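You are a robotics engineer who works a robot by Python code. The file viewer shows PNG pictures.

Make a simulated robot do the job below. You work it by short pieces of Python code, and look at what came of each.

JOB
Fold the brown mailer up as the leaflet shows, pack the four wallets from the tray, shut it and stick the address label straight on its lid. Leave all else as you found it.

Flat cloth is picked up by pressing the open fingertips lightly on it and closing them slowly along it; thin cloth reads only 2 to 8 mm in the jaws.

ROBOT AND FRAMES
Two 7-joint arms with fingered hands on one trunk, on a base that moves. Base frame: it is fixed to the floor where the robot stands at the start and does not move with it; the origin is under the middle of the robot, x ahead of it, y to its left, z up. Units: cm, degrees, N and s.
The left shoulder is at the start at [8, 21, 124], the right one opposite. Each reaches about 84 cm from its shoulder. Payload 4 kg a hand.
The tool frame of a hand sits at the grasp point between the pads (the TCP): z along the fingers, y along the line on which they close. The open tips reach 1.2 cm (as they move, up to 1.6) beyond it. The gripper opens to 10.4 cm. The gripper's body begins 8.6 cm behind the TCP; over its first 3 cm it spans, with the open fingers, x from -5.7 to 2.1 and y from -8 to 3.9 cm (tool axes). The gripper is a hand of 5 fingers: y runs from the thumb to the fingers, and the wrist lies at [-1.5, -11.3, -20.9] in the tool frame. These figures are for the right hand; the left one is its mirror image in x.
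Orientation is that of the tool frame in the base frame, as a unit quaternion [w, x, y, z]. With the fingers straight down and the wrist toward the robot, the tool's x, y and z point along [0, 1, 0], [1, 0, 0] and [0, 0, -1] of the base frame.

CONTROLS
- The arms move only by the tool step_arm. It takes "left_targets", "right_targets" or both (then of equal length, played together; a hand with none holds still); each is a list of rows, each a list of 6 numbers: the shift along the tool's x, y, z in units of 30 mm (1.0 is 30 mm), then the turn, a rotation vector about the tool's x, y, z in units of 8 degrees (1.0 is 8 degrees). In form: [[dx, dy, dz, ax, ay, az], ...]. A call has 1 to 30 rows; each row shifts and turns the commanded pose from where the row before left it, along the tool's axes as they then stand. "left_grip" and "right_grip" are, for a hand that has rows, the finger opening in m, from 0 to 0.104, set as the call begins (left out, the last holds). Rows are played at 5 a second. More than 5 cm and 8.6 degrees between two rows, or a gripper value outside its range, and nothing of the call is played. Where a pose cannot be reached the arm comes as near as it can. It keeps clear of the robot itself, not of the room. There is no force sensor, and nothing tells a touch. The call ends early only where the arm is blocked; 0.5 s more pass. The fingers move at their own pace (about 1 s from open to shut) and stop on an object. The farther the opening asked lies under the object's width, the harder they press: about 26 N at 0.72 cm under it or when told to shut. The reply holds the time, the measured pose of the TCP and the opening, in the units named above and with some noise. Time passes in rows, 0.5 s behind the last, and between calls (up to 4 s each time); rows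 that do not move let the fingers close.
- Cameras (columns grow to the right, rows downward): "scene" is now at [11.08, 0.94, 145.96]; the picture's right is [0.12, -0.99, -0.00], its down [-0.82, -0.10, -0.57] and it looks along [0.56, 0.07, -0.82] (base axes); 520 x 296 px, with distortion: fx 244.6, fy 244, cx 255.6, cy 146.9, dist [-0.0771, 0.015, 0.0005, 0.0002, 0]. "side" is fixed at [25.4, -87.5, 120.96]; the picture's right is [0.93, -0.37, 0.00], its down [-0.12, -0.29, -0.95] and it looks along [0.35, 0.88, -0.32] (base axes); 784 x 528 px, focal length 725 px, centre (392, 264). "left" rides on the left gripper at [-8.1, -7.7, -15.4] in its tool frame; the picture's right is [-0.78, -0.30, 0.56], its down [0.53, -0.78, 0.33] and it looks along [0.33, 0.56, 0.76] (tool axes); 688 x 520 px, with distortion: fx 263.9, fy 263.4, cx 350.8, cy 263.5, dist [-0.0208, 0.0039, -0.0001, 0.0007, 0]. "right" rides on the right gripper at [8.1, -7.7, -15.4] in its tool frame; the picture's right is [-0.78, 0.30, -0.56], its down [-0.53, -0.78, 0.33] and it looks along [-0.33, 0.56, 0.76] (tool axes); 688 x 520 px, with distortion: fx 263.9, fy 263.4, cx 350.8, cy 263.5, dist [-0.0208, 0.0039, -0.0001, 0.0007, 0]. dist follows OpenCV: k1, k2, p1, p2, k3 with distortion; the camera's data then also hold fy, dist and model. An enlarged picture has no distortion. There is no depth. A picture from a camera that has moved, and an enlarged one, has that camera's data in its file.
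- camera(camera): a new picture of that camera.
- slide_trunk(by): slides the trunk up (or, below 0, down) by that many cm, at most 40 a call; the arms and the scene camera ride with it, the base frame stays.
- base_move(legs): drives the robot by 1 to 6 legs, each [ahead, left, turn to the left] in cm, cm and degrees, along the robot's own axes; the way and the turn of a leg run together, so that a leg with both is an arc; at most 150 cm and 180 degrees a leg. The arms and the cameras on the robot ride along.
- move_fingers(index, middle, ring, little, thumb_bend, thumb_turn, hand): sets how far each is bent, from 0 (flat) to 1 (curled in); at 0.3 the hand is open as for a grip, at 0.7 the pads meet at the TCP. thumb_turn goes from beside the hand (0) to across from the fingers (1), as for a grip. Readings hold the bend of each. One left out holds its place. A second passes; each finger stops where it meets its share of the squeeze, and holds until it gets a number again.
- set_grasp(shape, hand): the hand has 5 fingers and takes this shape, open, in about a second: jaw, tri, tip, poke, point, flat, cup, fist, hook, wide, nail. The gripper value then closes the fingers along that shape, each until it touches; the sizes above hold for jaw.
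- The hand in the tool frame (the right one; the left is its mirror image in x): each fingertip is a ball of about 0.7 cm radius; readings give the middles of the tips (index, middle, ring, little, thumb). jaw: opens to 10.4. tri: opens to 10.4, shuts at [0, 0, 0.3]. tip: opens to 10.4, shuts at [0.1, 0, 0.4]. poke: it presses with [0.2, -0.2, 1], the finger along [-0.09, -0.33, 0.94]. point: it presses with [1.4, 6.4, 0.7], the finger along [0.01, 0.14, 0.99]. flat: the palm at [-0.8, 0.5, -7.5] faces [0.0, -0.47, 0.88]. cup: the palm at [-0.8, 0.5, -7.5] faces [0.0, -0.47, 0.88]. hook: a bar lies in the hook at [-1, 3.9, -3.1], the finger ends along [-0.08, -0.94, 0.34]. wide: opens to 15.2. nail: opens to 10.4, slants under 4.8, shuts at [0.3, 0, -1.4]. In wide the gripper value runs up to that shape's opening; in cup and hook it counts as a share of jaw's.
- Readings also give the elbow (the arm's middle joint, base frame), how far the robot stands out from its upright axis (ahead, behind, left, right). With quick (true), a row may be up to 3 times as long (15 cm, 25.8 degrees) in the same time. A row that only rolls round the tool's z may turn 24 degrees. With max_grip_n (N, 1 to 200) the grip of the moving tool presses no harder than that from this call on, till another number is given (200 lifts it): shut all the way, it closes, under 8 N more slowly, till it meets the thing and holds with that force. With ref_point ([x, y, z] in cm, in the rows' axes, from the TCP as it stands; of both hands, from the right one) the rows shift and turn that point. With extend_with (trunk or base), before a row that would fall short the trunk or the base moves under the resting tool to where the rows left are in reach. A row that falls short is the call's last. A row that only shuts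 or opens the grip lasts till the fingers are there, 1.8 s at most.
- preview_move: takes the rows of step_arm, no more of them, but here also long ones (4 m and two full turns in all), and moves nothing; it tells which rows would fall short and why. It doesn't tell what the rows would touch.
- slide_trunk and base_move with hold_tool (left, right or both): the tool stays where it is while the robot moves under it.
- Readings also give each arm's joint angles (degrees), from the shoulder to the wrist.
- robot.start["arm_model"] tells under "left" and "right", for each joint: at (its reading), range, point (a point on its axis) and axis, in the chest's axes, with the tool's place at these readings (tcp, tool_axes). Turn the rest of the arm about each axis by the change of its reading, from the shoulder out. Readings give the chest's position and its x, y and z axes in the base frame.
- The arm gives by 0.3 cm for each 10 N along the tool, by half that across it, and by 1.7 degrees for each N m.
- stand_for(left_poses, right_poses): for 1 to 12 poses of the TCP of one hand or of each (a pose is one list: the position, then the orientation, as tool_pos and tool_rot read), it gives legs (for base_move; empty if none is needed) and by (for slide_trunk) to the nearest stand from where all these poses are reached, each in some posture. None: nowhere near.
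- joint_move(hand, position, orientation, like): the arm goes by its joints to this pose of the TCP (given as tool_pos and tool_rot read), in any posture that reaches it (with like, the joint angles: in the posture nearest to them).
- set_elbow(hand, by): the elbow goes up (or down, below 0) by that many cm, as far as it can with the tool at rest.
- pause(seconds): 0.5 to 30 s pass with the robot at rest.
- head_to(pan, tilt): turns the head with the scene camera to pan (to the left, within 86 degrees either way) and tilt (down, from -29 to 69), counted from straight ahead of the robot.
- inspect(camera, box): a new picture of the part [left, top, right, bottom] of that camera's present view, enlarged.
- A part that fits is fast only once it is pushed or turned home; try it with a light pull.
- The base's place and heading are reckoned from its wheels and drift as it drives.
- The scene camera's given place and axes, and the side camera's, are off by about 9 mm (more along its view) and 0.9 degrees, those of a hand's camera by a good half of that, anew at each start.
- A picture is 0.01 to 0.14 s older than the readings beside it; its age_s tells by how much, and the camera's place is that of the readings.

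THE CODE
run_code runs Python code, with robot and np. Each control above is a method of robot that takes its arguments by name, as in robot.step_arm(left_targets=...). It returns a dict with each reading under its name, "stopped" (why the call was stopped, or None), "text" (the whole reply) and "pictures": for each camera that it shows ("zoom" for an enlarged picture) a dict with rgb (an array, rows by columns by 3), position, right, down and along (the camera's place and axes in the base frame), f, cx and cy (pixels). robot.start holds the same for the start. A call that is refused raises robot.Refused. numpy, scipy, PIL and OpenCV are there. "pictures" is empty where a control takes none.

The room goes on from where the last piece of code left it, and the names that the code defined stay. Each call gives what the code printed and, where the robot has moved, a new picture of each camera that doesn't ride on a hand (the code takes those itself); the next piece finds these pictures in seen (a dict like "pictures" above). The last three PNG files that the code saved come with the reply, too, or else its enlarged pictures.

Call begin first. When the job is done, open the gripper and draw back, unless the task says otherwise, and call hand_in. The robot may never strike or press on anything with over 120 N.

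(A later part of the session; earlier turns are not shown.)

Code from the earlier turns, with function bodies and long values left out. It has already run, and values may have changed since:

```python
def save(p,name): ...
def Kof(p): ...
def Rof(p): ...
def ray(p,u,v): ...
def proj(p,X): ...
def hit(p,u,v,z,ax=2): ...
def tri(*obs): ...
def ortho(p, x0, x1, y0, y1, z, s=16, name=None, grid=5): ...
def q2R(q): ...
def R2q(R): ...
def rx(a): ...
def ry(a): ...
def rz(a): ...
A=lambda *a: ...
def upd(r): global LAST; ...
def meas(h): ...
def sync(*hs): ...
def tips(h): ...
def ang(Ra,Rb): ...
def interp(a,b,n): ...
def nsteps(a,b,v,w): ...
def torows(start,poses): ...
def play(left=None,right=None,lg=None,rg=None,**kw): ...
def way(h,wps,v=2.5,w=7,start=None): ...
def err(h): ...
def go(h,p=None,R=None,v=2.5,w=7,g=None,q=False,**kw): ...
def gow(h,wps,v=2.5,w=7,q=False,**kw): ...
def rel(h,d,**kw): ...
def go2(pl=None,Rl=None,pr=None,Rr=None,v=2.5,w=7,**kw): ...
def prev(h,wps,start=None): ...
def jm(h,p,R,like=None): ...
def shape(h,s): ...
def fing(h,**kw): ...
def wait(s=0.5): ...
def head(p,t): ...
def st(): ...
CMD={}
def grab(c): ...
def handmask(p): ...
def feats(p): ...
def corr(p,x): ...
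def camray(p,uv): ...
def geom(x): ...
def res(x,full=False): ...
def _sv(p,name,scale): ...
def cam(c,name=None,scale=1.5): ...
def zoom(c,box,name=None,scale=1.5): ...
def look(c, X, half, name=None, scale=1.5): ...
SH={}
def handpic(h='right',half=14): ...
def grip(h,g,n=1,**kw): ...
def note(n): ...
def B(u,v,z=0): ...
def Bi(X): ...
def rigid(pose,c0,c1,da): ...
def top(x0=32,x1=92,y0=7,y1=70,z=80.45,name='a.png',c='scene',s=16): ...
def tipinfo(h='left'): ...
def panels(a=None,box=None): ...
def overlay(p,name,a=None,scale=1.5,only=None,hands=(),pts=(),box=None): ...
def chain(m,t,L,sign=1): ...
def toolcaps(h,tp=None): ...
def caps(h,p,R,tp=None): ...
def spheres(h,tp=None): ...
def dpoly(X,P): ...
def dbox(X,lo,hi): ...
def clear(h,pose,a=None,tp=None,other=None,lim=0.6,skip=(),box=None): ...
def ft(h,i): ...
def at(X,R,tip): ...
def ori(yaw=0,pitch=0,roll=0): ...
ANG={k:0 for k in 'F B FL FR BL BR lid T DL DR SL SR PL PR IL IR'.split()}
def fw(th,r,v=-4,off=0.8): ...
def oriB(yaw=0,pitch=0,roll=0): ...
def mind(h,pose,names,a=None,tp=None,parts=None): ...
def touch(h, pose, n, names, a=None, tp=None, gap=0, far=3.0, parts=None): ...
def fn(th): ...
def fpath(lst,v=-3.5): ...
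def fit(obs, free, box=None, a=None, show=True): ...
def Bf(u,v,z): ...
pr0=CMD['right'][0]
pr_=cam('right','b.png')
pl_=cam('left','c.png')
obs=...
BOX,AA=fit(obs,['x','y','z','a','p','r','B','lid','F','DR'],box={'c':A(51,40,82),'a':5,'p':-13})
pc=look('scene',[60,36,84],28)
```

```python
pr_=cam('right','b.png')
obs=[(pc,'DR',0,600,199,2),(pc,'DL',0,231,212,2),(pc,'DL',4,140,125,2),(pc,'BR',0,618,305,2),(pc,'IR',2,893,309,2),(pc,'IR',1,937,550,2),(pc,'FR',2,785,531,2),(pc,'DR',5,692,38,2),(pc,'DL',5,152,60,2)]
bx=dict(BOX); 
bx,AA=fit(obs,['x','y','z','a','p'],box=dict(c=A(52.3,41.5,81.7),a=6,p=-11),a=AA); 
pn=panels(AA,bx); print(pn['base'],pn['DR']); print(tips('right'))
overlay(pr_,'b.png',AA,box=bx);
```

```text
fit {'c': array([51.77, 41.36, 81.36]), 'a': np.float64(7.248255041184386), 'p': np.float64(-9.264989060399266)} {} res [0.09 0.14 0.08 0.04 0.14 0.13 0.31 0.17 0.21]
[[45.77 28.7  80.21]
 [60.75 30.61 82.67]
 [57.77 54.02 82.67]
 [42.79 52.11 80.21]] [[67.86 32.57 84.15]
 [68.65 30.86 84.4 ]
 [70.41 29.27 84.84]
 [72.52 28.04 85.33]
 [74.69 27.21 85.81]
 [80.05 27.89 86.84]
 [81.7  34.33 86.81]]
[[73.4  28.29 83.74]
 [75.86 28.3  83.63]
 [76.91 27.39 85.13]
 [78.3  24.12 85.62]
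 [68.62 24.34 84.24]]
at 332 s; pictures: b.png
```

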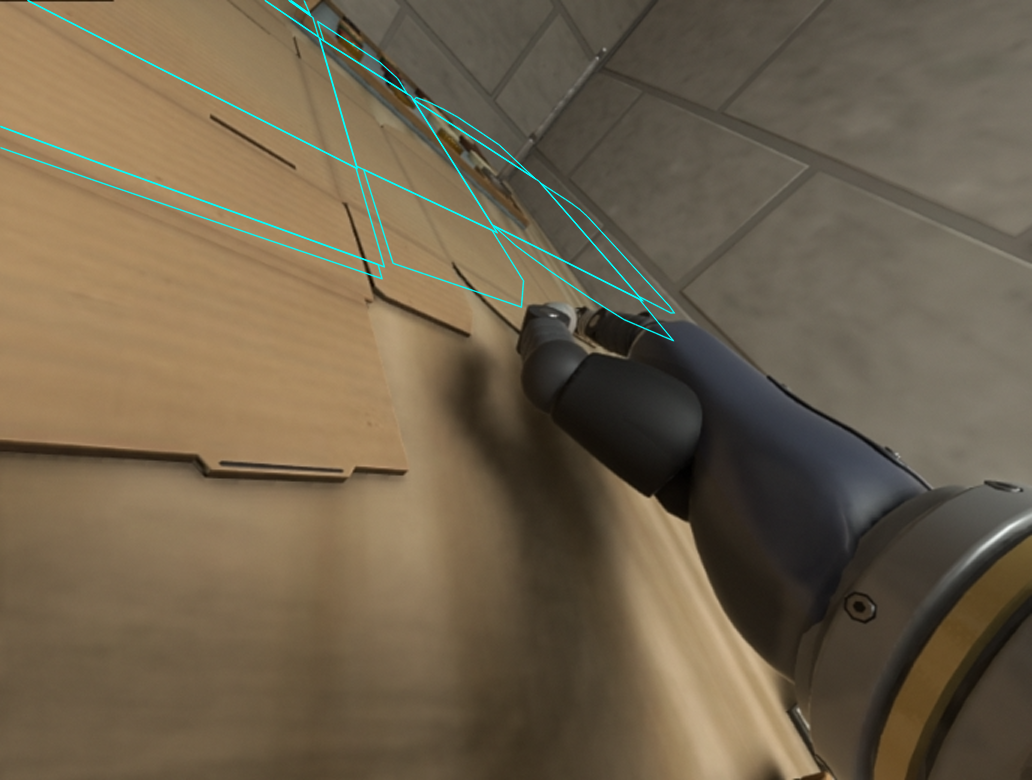

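```python
gow('right',[(CMD['right'][0]+A(-2,-4,5),None),(A(60,10,95),ori(60,5))])
gow('left',[(A(44,45,100),None),(A(48,60,100),ori(-60))])
head(12,52)
p=top(36,92,7,72);
```

```text
right at [60.06 10.   95.26] err [0.06 0.   0.26] 0.35
left at [47.92 60.   99.96] err [-0.08  0.   -0.04] 0.47
at 340 s; pictures: scene, side, a.png
```

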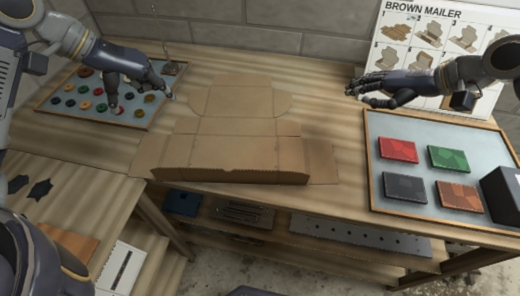

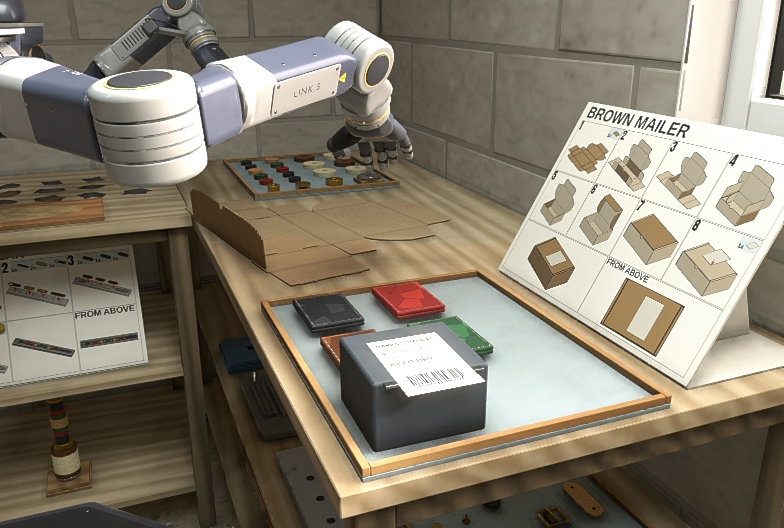

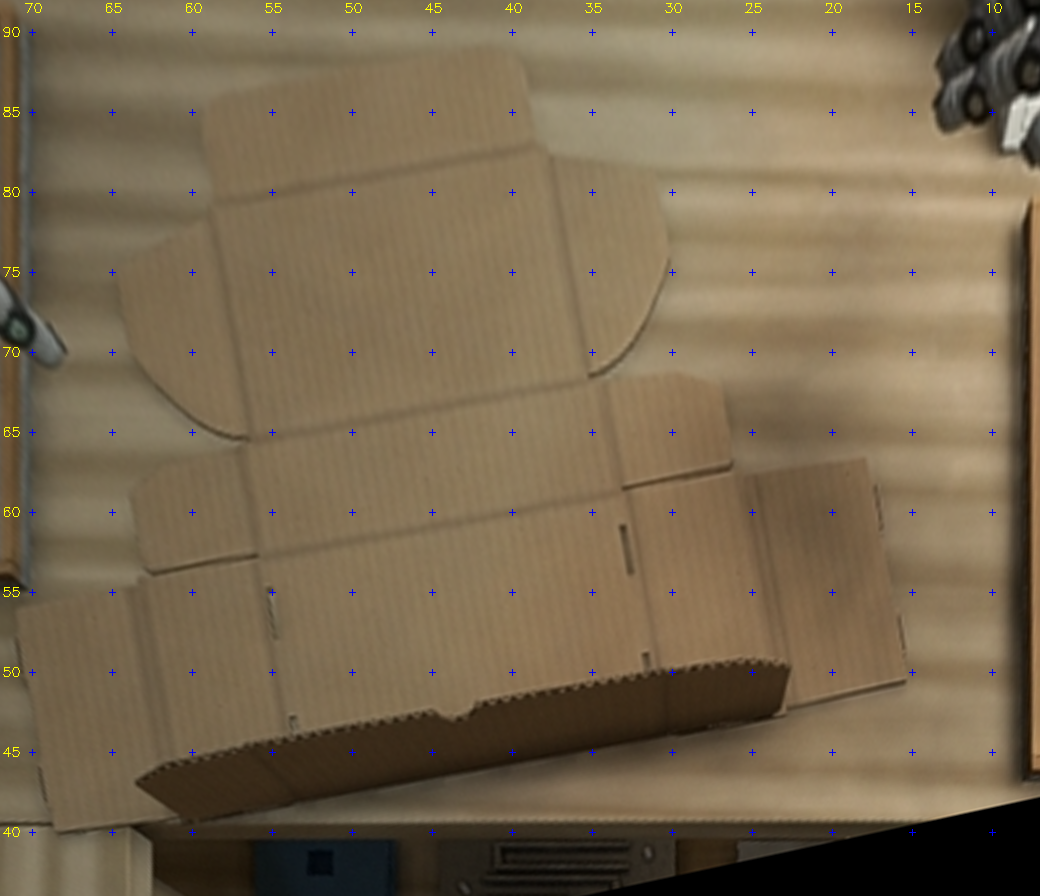

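```python
for k in ('B','lid','DR'): ANG[k]=0
ANG['F']=88
BOX={'c':A(51.8,43.2,80.3),'a':10.3}
def pinchF(v=0.5,z=4.4):
    RL=oriB(-11)
    W=[(B(-7.8,v,13),RL),(B(-7.8,v,z),RL)]
    print(prev('left',W).split('\n')[0]); print(clear('left',W[1],other=CMD['right']))
    gow('left',W[:1]); gow('left',W[1:],v=1.2)
    grip('left',0,3,max_grip_n=10); wait(0.5); print(LAST['left_grip_width'])
shape('left','jaw'); grip('left',4.5,2)
pinchF()
p0=CMD['left'][0].copy()
gow('left',[(p0+A(0,0,2.5),None),(A(44.0,39.0,87.2),ori(-13))],v=0.7,w=2)
wait(1); go('left',A(44.0,39.0,84.6),v=0.5)
p=top(36,92,7,72);
```

```text
every row is in reach

left at [43.98 42.35 93.2 ] err [-0.06  0.05 -0.1 ] 0.44
left at [43.89 42.26 84.62] err [-0.15 -0.04 -0.08] 0.33
0.02
left at [44.   38.98 87.15] err [ 0.   -0.02 -0.05] 0.34
left at [44.03 38.82 84.66] err [ 0.03 -0.18  0.06] 0.27
at 357 s; pictures: scene, side, a.png
```

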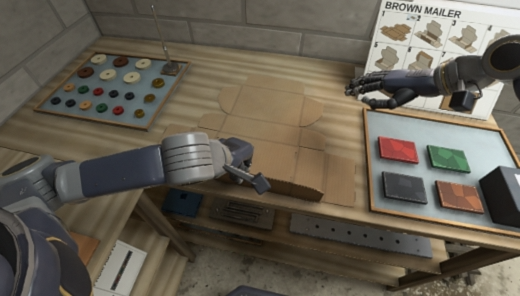

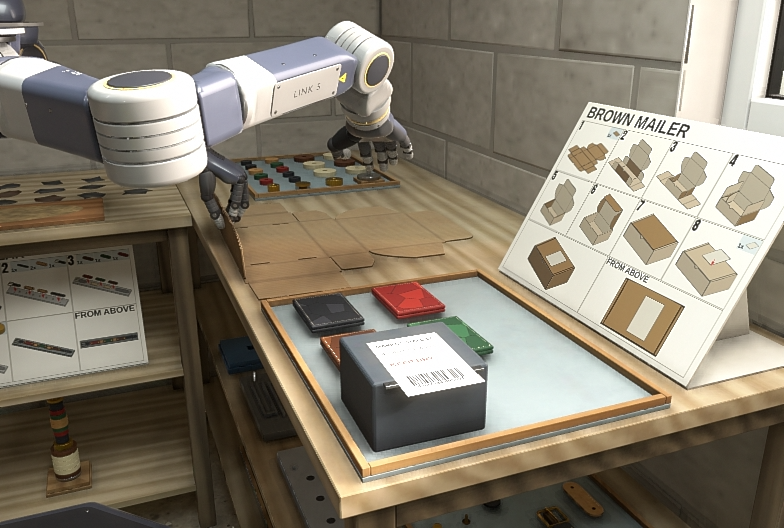

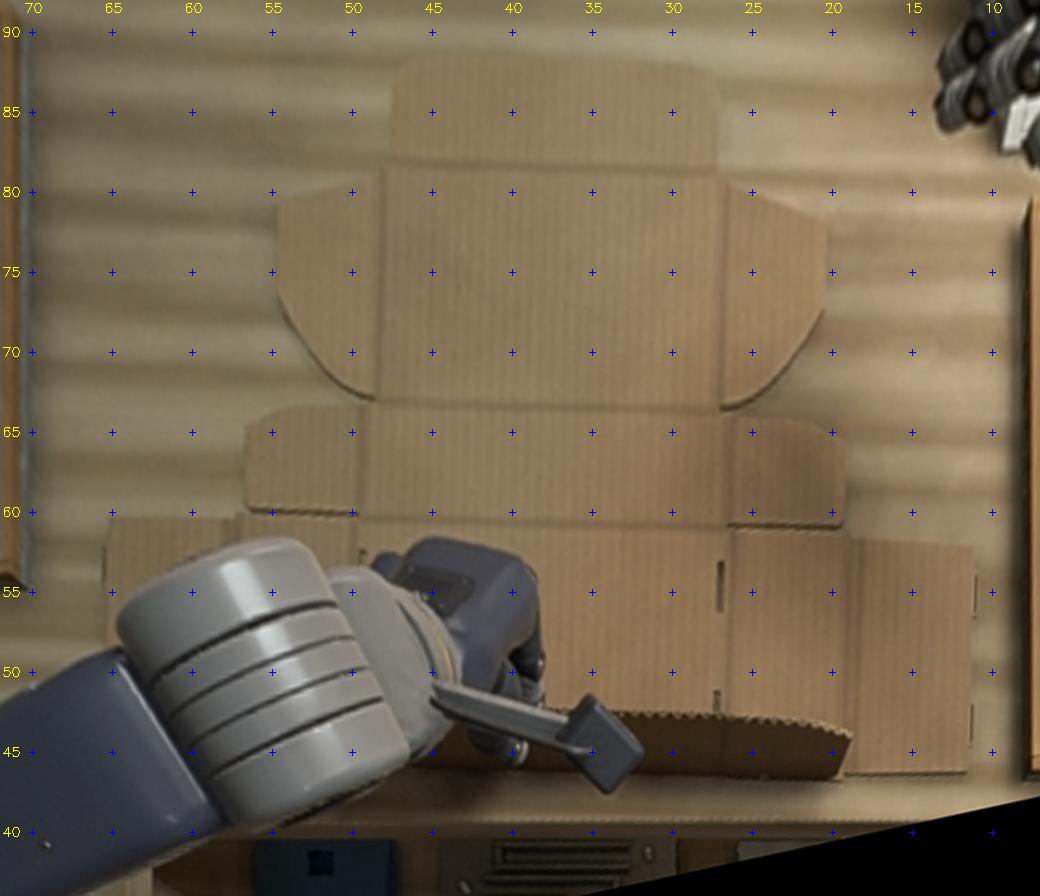

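```python
BOX={'c':A(51.75,38.2,80.3),'a':-1.5}
grip('left',4,3); wait(0.5); rel('left',[0,0,8],v=1.5,q=True)
shape('left','tip')
RL=oriB(-88)
gow('left',[(B(0,3,12),RL),(B(0,3,1.8),RL)]); go('left',B(0,3,0.45),v=0.4)
shape('right','nail'); grip('right',4,3); wait(0.5); print(LAST['right_fingertips'])
fing('right',index=1.0); wait(0.5); print(LAST['right_fingertips'])
RR=ori(60,-5); tp=ft('right',4); E=A(70.5,21.7,80.3); d=rz(60)@A(1,0,0)
w0=at(E-d*1.8+A(0,0,2),RR,tp)
print(clear('right',at(E-d*0.5+A(0,0,0.9),RR,tp),other=CMD['left'])); print(prev('right',[(w0[0]+A(0,0,6),RR),w0]).split('\n')[0][:230])
gow('right',[(w0[0]+A(0,0,6),RR),w0]); print(tips('right')[4])
p=look('right',E,5,'a.png'); overlay(p,'a.png',only=['DR','BR'],pts=[E]); look('side',E+A(0,0,2),8,'b.png');
```

```text
left at [51.85 41.24 82.03] err [ 0.02  0.04 -0.07] 0.04
left at [51.79 41.09 81.01] err [-0.04 -0.11  0.26] 0.18
[[0.16, 2.74, -1.35], [-0.89, -0.32, -4.71], [-2.56, -0.58, -5.46], [-3.72, -0.8, -6.24], [0.04, -2.8, -1.54]]
[[0.46, -1.17, -4.81], [-0.89, -0.32, -4.71], [-2.56, -0.58, -5.46], [-3.72, -0.8, -6.24], [0.04, -2.8, -1.54]]
th3/DR:0.2 th3/table:0.2
every row is in reach
right at [70.87 22.57 80.52] err [-0.09  0.15 -0.  ] 0.14
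[69.51 20.29 82.3 ]
at 377 s; pictures: scene, side, a.png, b.png
```

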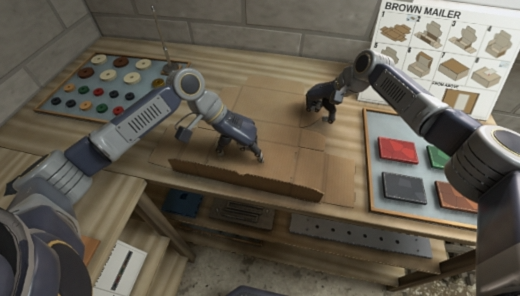

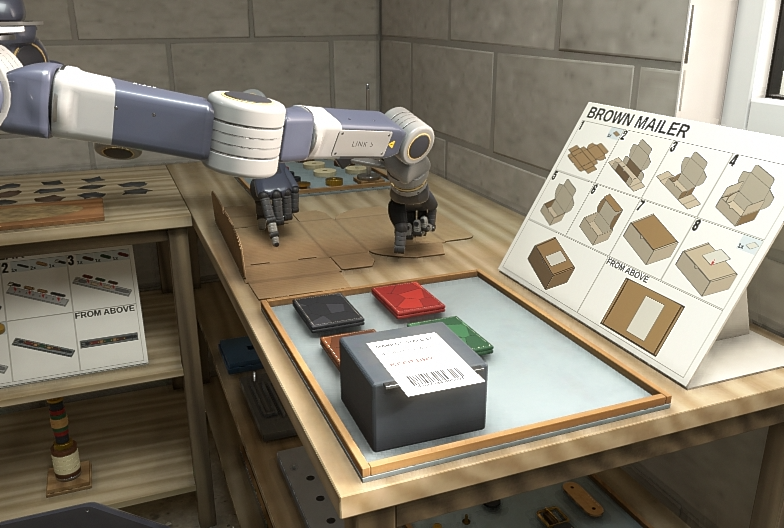

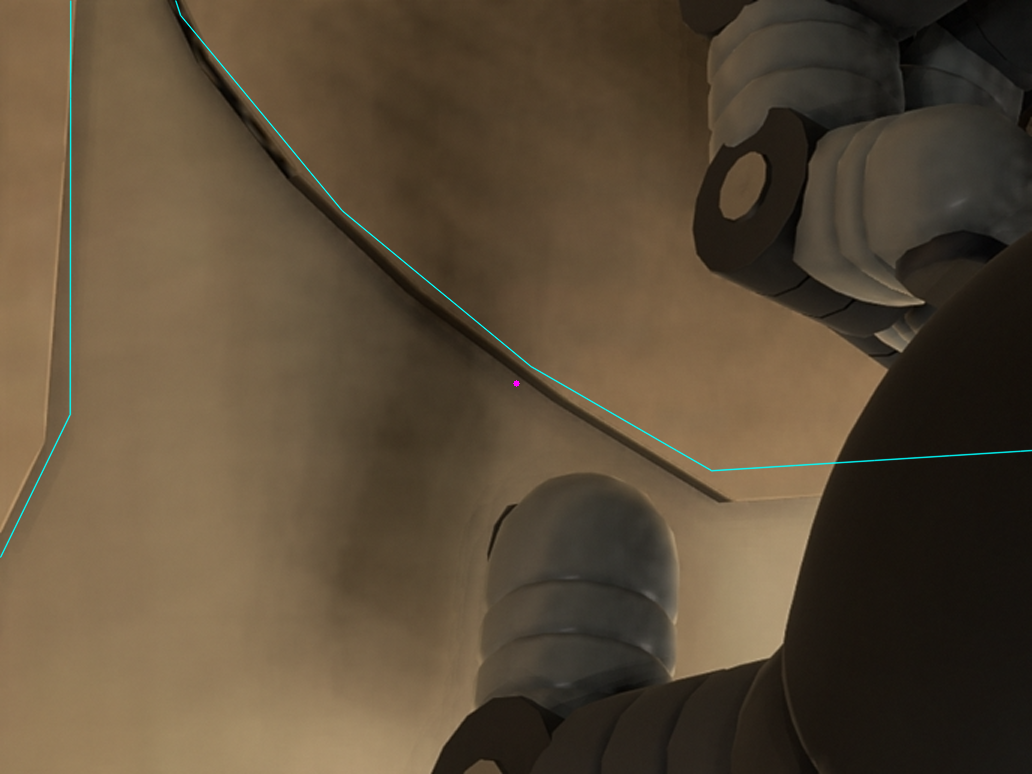

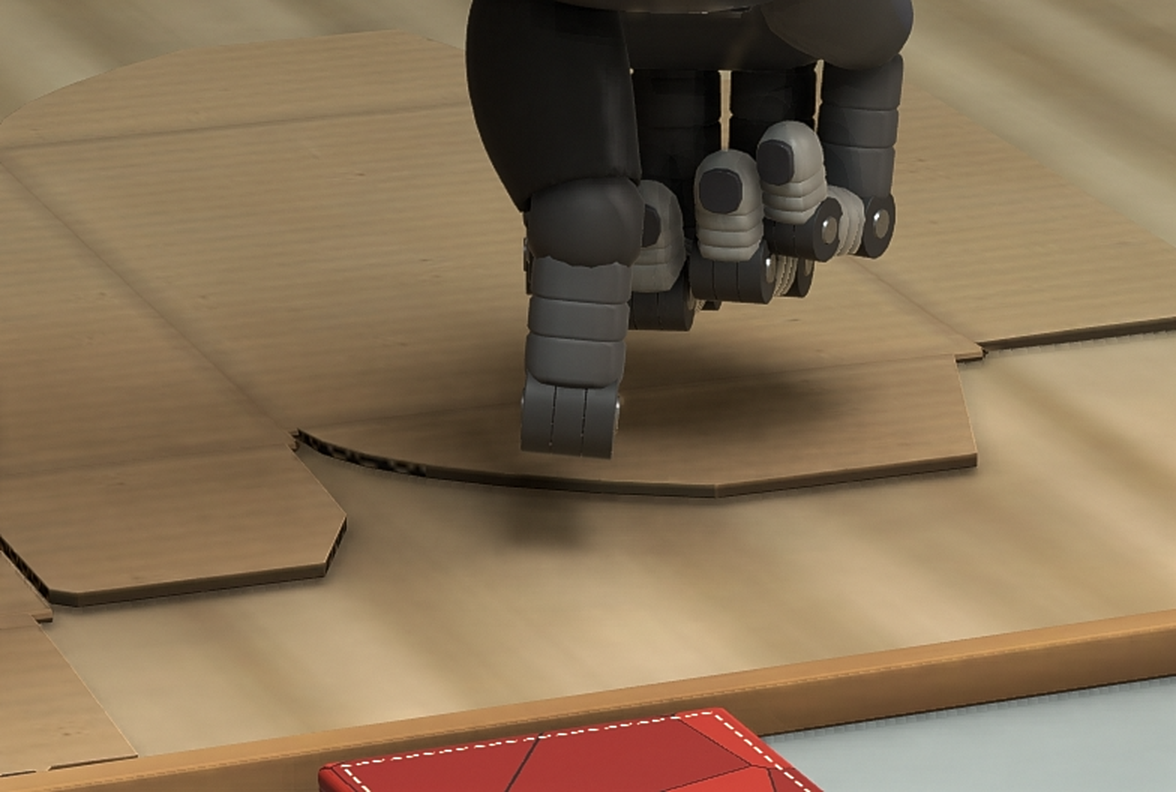

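```python
for z in [1.2,0.9,0.7,0.55]:
    go('right',*at(E-d*1.6+A(0,0,z),RR,tp),v=0.3,q=True); print(z,tips('right')[4],*err('right'),LAST['right_fingertips'][4])
look('side',E+A(0,0,2),8,'a.png');
```

```text
1.2 [69.6  20.35 81.49] [-0.11  0.04 -0.01] 0.21 [0.04, -2.8, -1.54]
0.9 [69.67 20.35 81.34] [-0.04  0.04  0.14] 0.21 [0.04, -2.8, -1.54]
0.7 [69.78 20.32 81.27] [0.07 0.01 0.27] 0.21 [0.04, -2.8, -1.54]
0.55 [69.64 20.34 80.98] [-0.07  0.03  0.13] 0.21 [0.04, -2.8, -1.54]
at 382 s; pictures: scene, side, a.png
```

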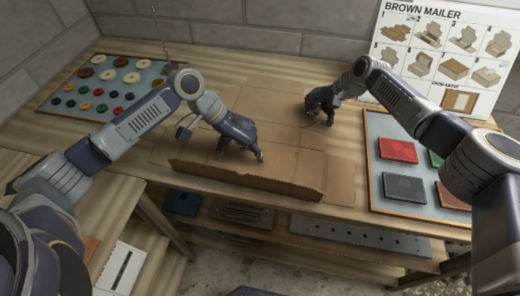

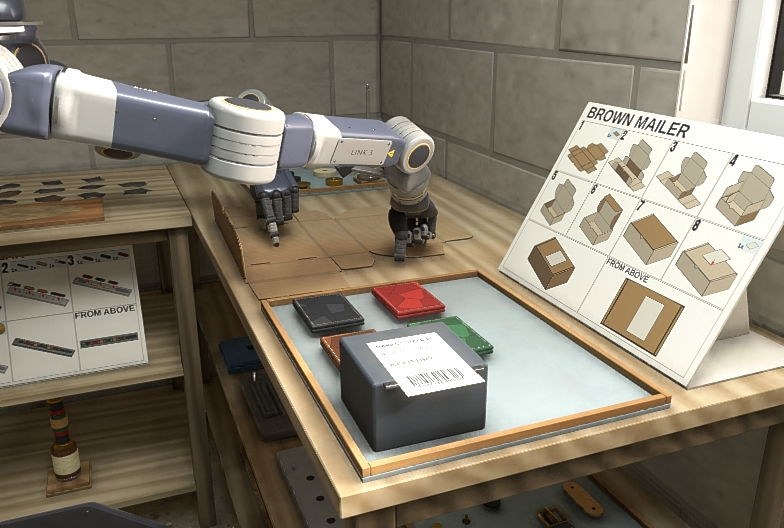

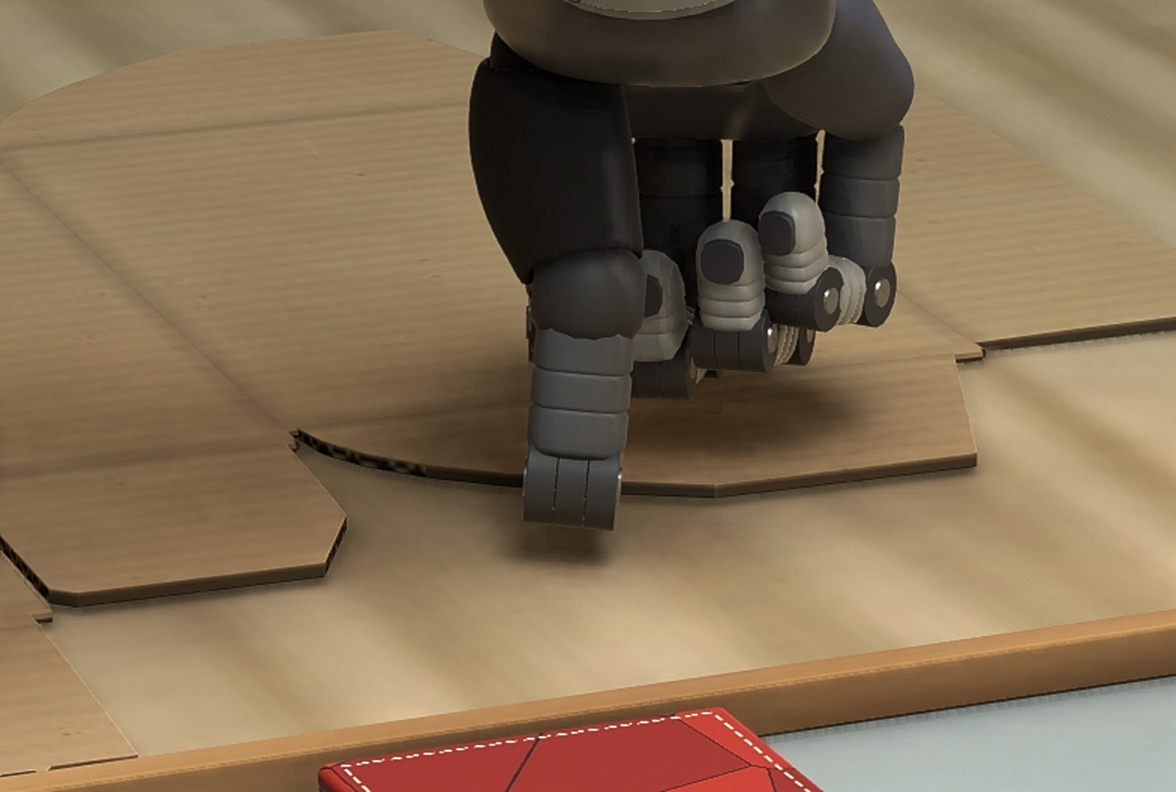

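```python
for z in [0.4,0.25]:
    go('right',*at(E-d*1.6+A(0,0,z),RR,tp),v=0.3,q=True); wait(0.5); print(z,tips('right')[4],*err('right'),LAST['right_fingertips'][4])
look('left',E+A(-0.5,-1,0.5),3,'a.png'); look('scene',E+A(-0.5,-1,0.5),3,'b.png',2);
```

```text
0.4 [69.69 20.41 80.87] [-0.02  0.1   0.17] 0.21 [0.04, -2.8, -1.54]
0.25 [69.69 20.4  80.85] [-0.02  0.09  0.29] 0.23 [0.04, -2.8, -1.54]
at 388 s; pictures: scene, side, a.png, b.png
```

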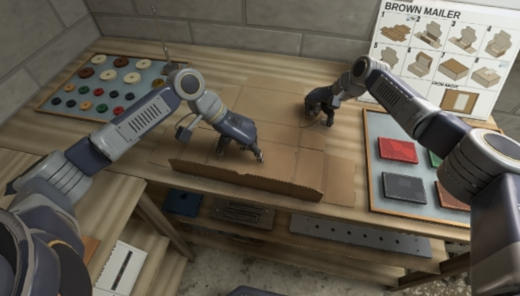

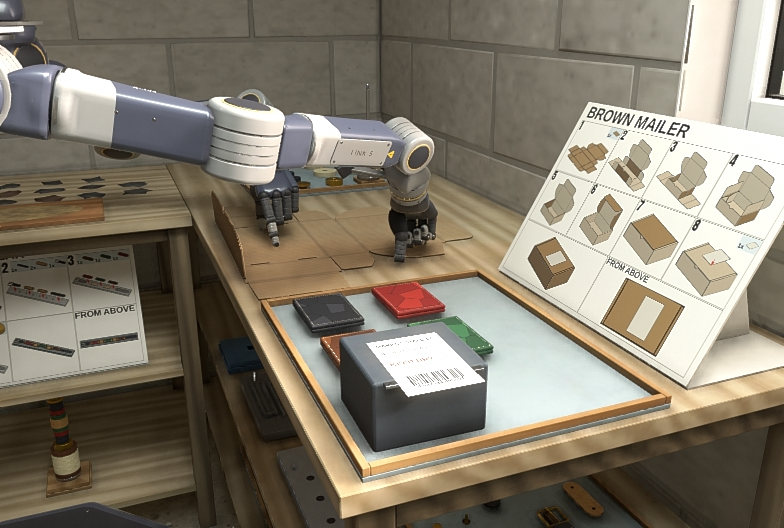

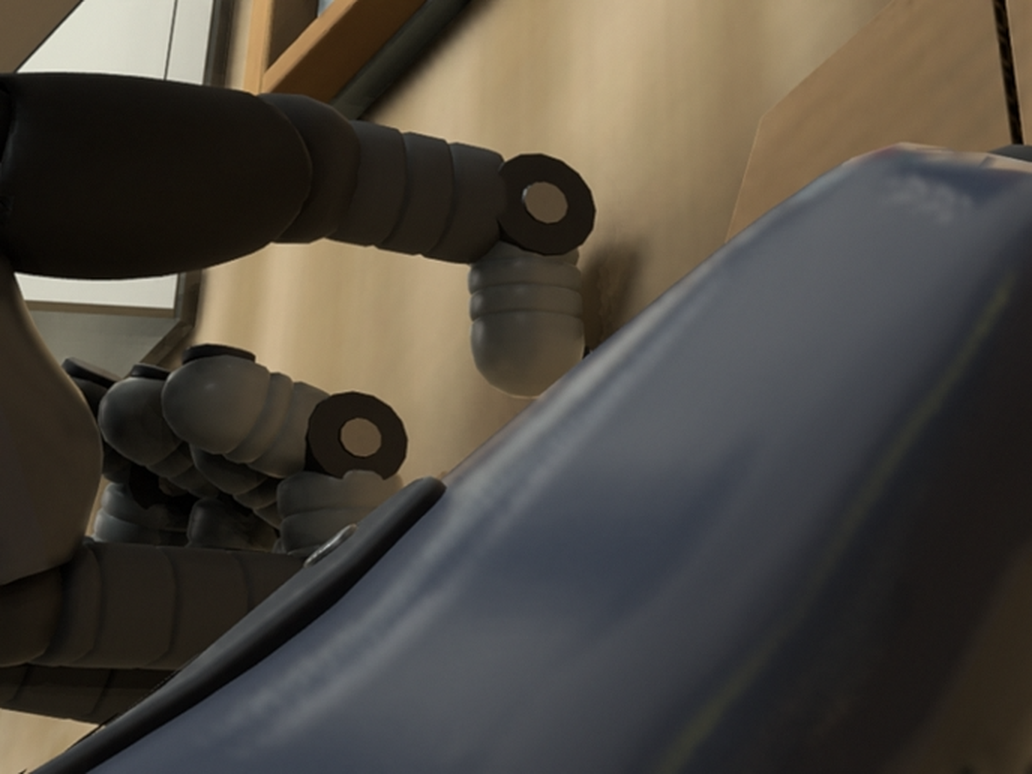

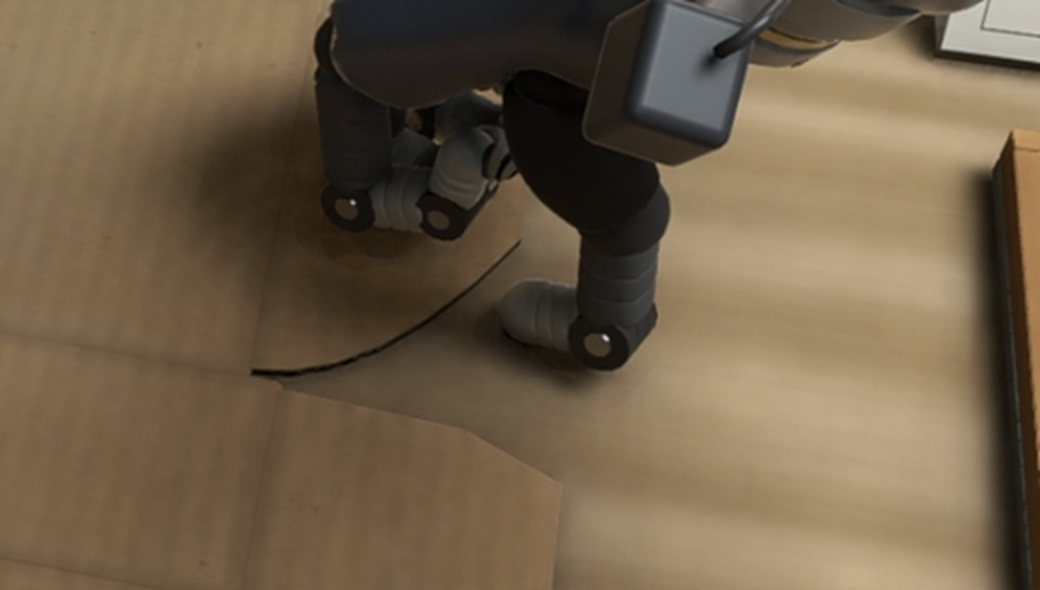

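```python
go('right',*at(E-d*0.7+A(0,0,0.35),RR,tp),v=0.2,q=True); print(tips('right')[4],*err('right'),LAST['right_fingertips'][4])
go('right',*at(E+d*0.1+A(0,0,0.35),RR,tp),v=0.15,q=True); print(tips('right')[4],*err('right'),LAST['right_fingertips'][4])
look('scene',E+A(-0.5,-1,0.5),3,'a.png',2)
go('right',*at(E+d*0.2+A(-0.05,0,2.0),RR,tp),v=0.3,q=True); print(tips('right')[4],*err('right'),LAST['right_fingertips'][4])
look('side',E+A(0,0,2),8,'b.png');look('scene',E+A(-0.5,-1,0.5),3,'c.png',2);
```

```text
[70.18 21.05 80.81] [ 0.02 -0.04  0.15] 0.23 [0.04, -2.8, -1.54]
[70.15 21.69 80.81] [-0.2  -0.05  0.2 ] 0.22 [0.19, -2.94, -1.48]
[70.39 21.89 82.28] [-0.09  0.03  0.06] 0.1 [0.1, -2.84, -1.46]
at 396 s; pictures: scene, side, a.png, b.png, c.png
```

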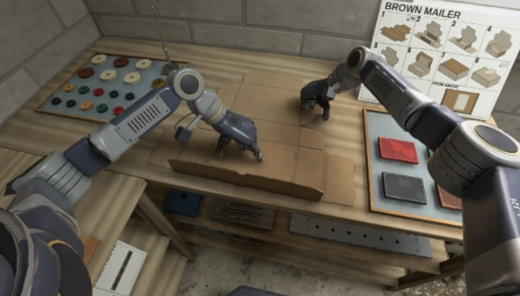

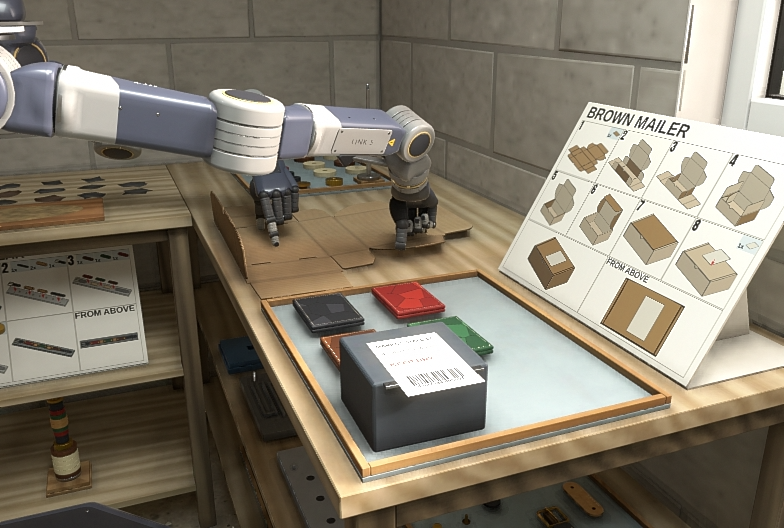

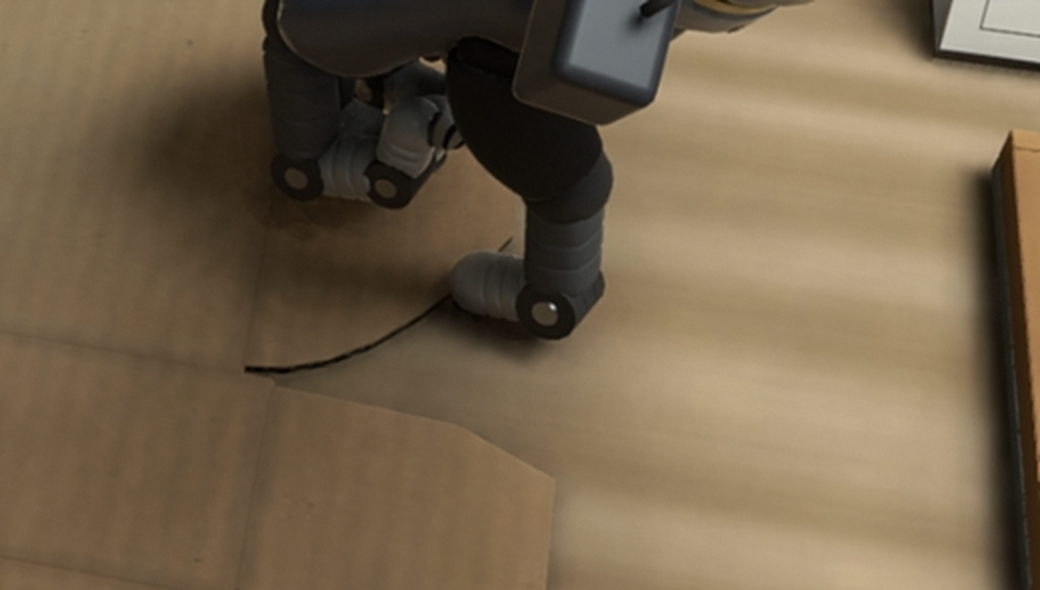

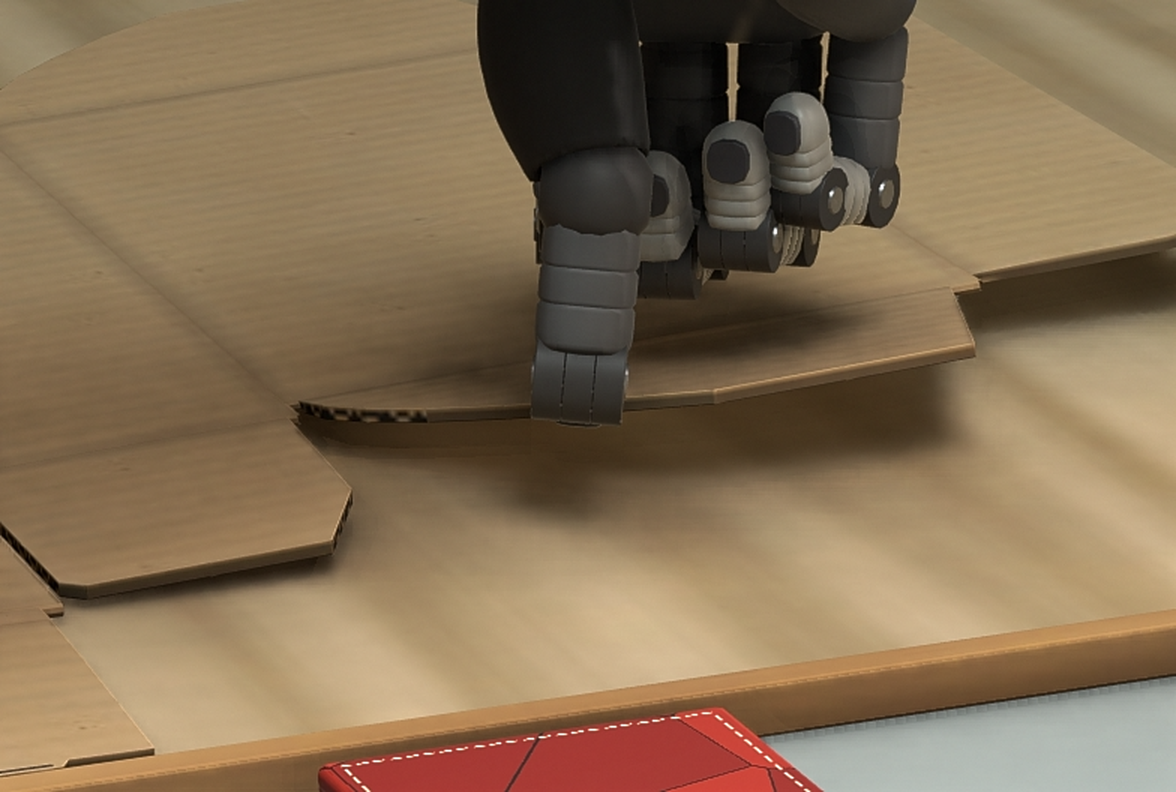

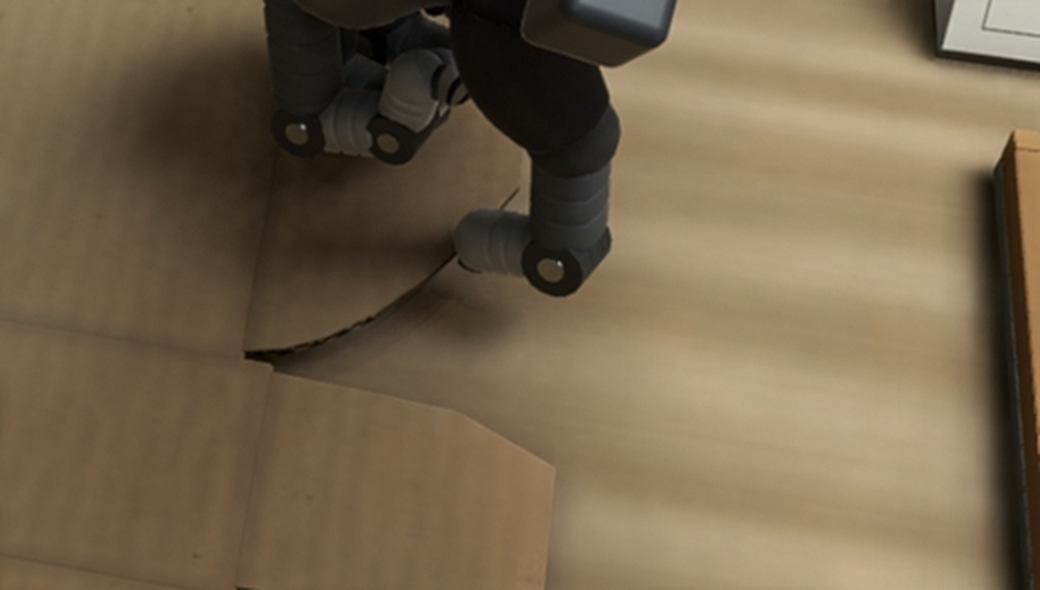

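```python
def frame(P):
    ex=P[1]-P[0]; ex/=np.linalg.norm(ex); n=np.cross(P[1]-P[0],P[2]-P[1]); n/=np.linalg.norm(n); return P[0],np.stack([ex,np.cross(n,ex),n],1)
BOX={'c':A(51.75,38.25,80.3),'a':-1.1}
def aB(th):
    m=th/16 if th<16 else 1+0.2*(th-16)/16
    f=lambda x: 16*x if x<1 else 16+(x-1)*80
    return {'B':th,'lid':max(0,f(0.39*m-0.08)),'DR':f(0.72*m-0.1)}
a0=aB(5.2); o0,F0=frame(panels(a0)['DR']); T0=CMD['right'][0]+CMD['right'][1]@tp; loc=F0.T@(T0-o0); print(loc)
Fl0=frame(panels(a0)['lid'])[1]; R0=CMD['right'][1]
def bpose(th,pre=0):
    a=aB(th); pn=panels(a); o,F=frame(pn['DR']); Fl=frame(pn['lid'])[1]; R=Fl@Fl0.T@R0
    return at(o+F@loc+pre*(F@F0.T@d),R,tp)
P=[bpose(th,pre) for th,pre in [(9,0.05),(13,0.1),(17,0.1),(22,0.15),(27,0.15)]]
P2=[bpose(th,pre) for th,pre in [(33,0.15),(39,0.15),(46,0.15)]]
print(clear('right',P2[-1],aB(46),other=CMD['left'])); print(prev('right',P+P2).split('\n')[0][:230])
gow('right',P,v=0.4,w=2)
p=look('side',B(14,-10,5),16); overlay(p,'a.png',aB(27),only=['B','BR','lid','DR'])
p=look('scene',B(14,-10,5),16); overlay(p,'b.png',aB(27),only=['B','BR','lid','DR'],scale=2);
```

```text
[6.33 2.26 0.62]
th3/DR:-0.3
every row is in reach
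right at [70.31 24.68 86.55] err [-0.1   0.17  0.11] 0.22
at 403 s; pictures: scene, side, a.png, b.png
```

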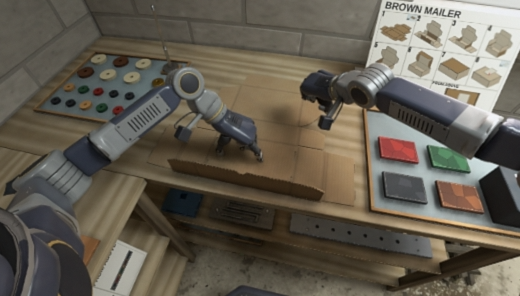

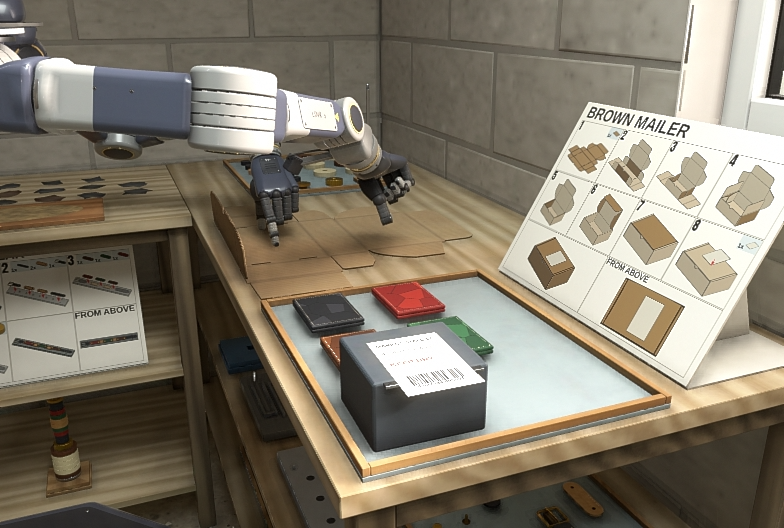

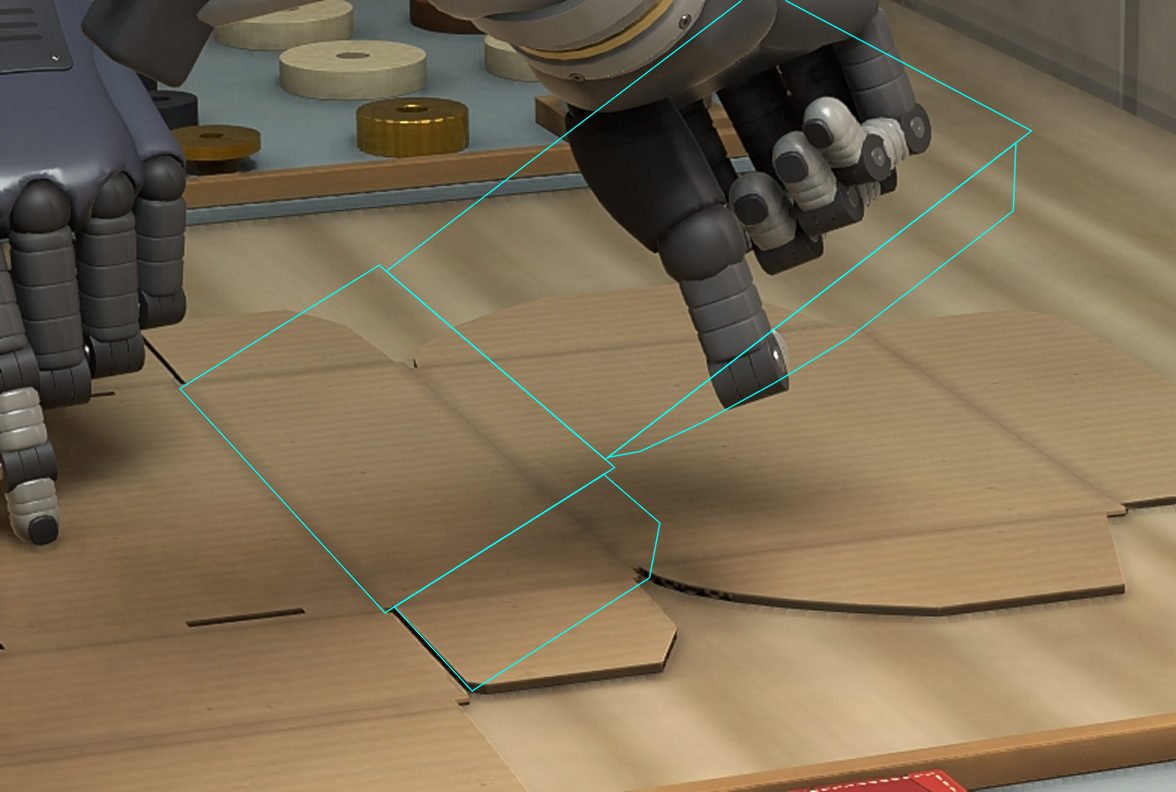

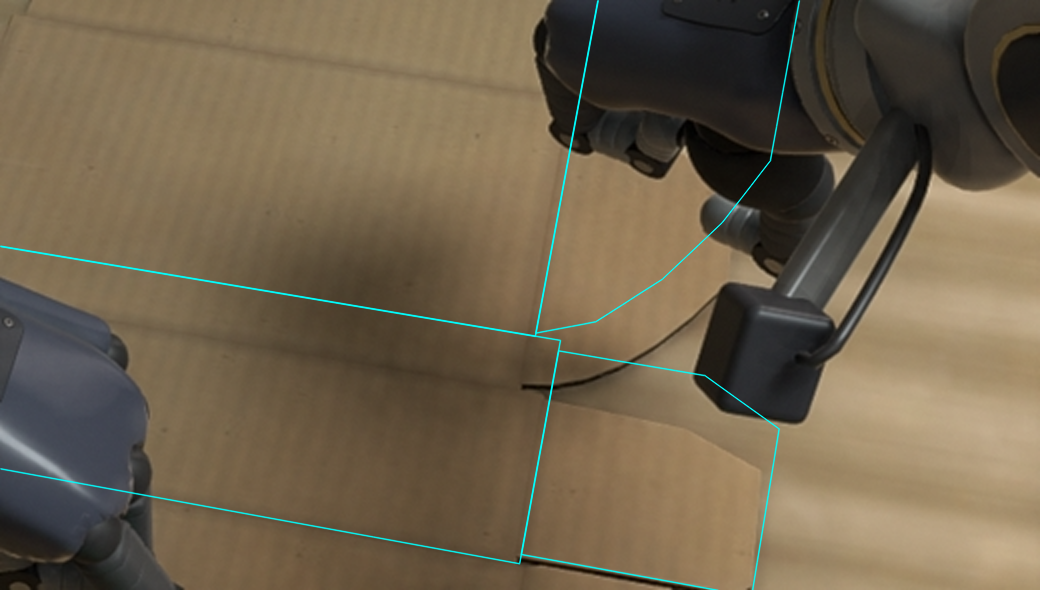

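```python
gow('right',[(A(62,18,97),ori(70,0))],q=True)
shape('right','tip')
rel('left',[0,0,3],v=1,q=True); rel('left',[0,4,9],q=True); shape('left','jaw'); grip('left',4.5,2)
r=upd(robot.slide_trunk(by=7,hold_tool='both'))
p=top(36,92,7,72); overlay(p,'b.png',scale=2)
def rotB(pose,th,hand_th=None):
    o=B(7.65,0,0.1); Rm=rz(BOX['a'])@ry(th)@rz(-BOX['a']); Rh=rz(BOX['a'])@ry(th if hand_th is None else hand_th)@rz(-BOX['a'])
    return (o+Rm@(pose[0]-o),Rh@pose[1])
def tilted(th):
    o=B(7.65,0,0); bx=dict(BOX); bx['p']=th; bx['c']=o+rz(BOX['a'])@ry(th)@A(-7.65,0,0); return bx
RR=oriB(92); wr=(B(12,-8.3,0.45),RR)
RL=rz(BOX['a'])@ry(8)@ori(-11); wl=(B(-7.8,1.5,4.3),RL)
we=rotB(wl,43,21)
print(prev('right',[(wr[0]+A(0,0,8),RR),wr]).split('\n')[0][:230])
print(prev('left',[(wl[0]+A(0,0,9),RL),wl,rotB(wl,20,10),we]).split('\n')[0][:230])
print(clear('right',wr,{'B':43},box=tilted(43),other=we,lim=2)); print(clear('left',we,{'B':43},box=tilted(43),lim=0.5,tp=SH['jaw0'][1]*[-1,1,1]))
```

```text
every row is in reach
every row is in reach
ix3/B:-0.8 ix3/table:-0.6 th3/BR:-0.6 cam/FR:0.9 ix2/B:1 th2/BR:1.5 th3/B:1.8
ix3/F:-0.6 md3/F:-0.4 ix2/F:-0.3 th3/F:-0.2 lt2/F:0.1 rg3/F:0.1 lt3/F:0.2
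at 415 s; pictures: scene, side, a.png, b.png
```

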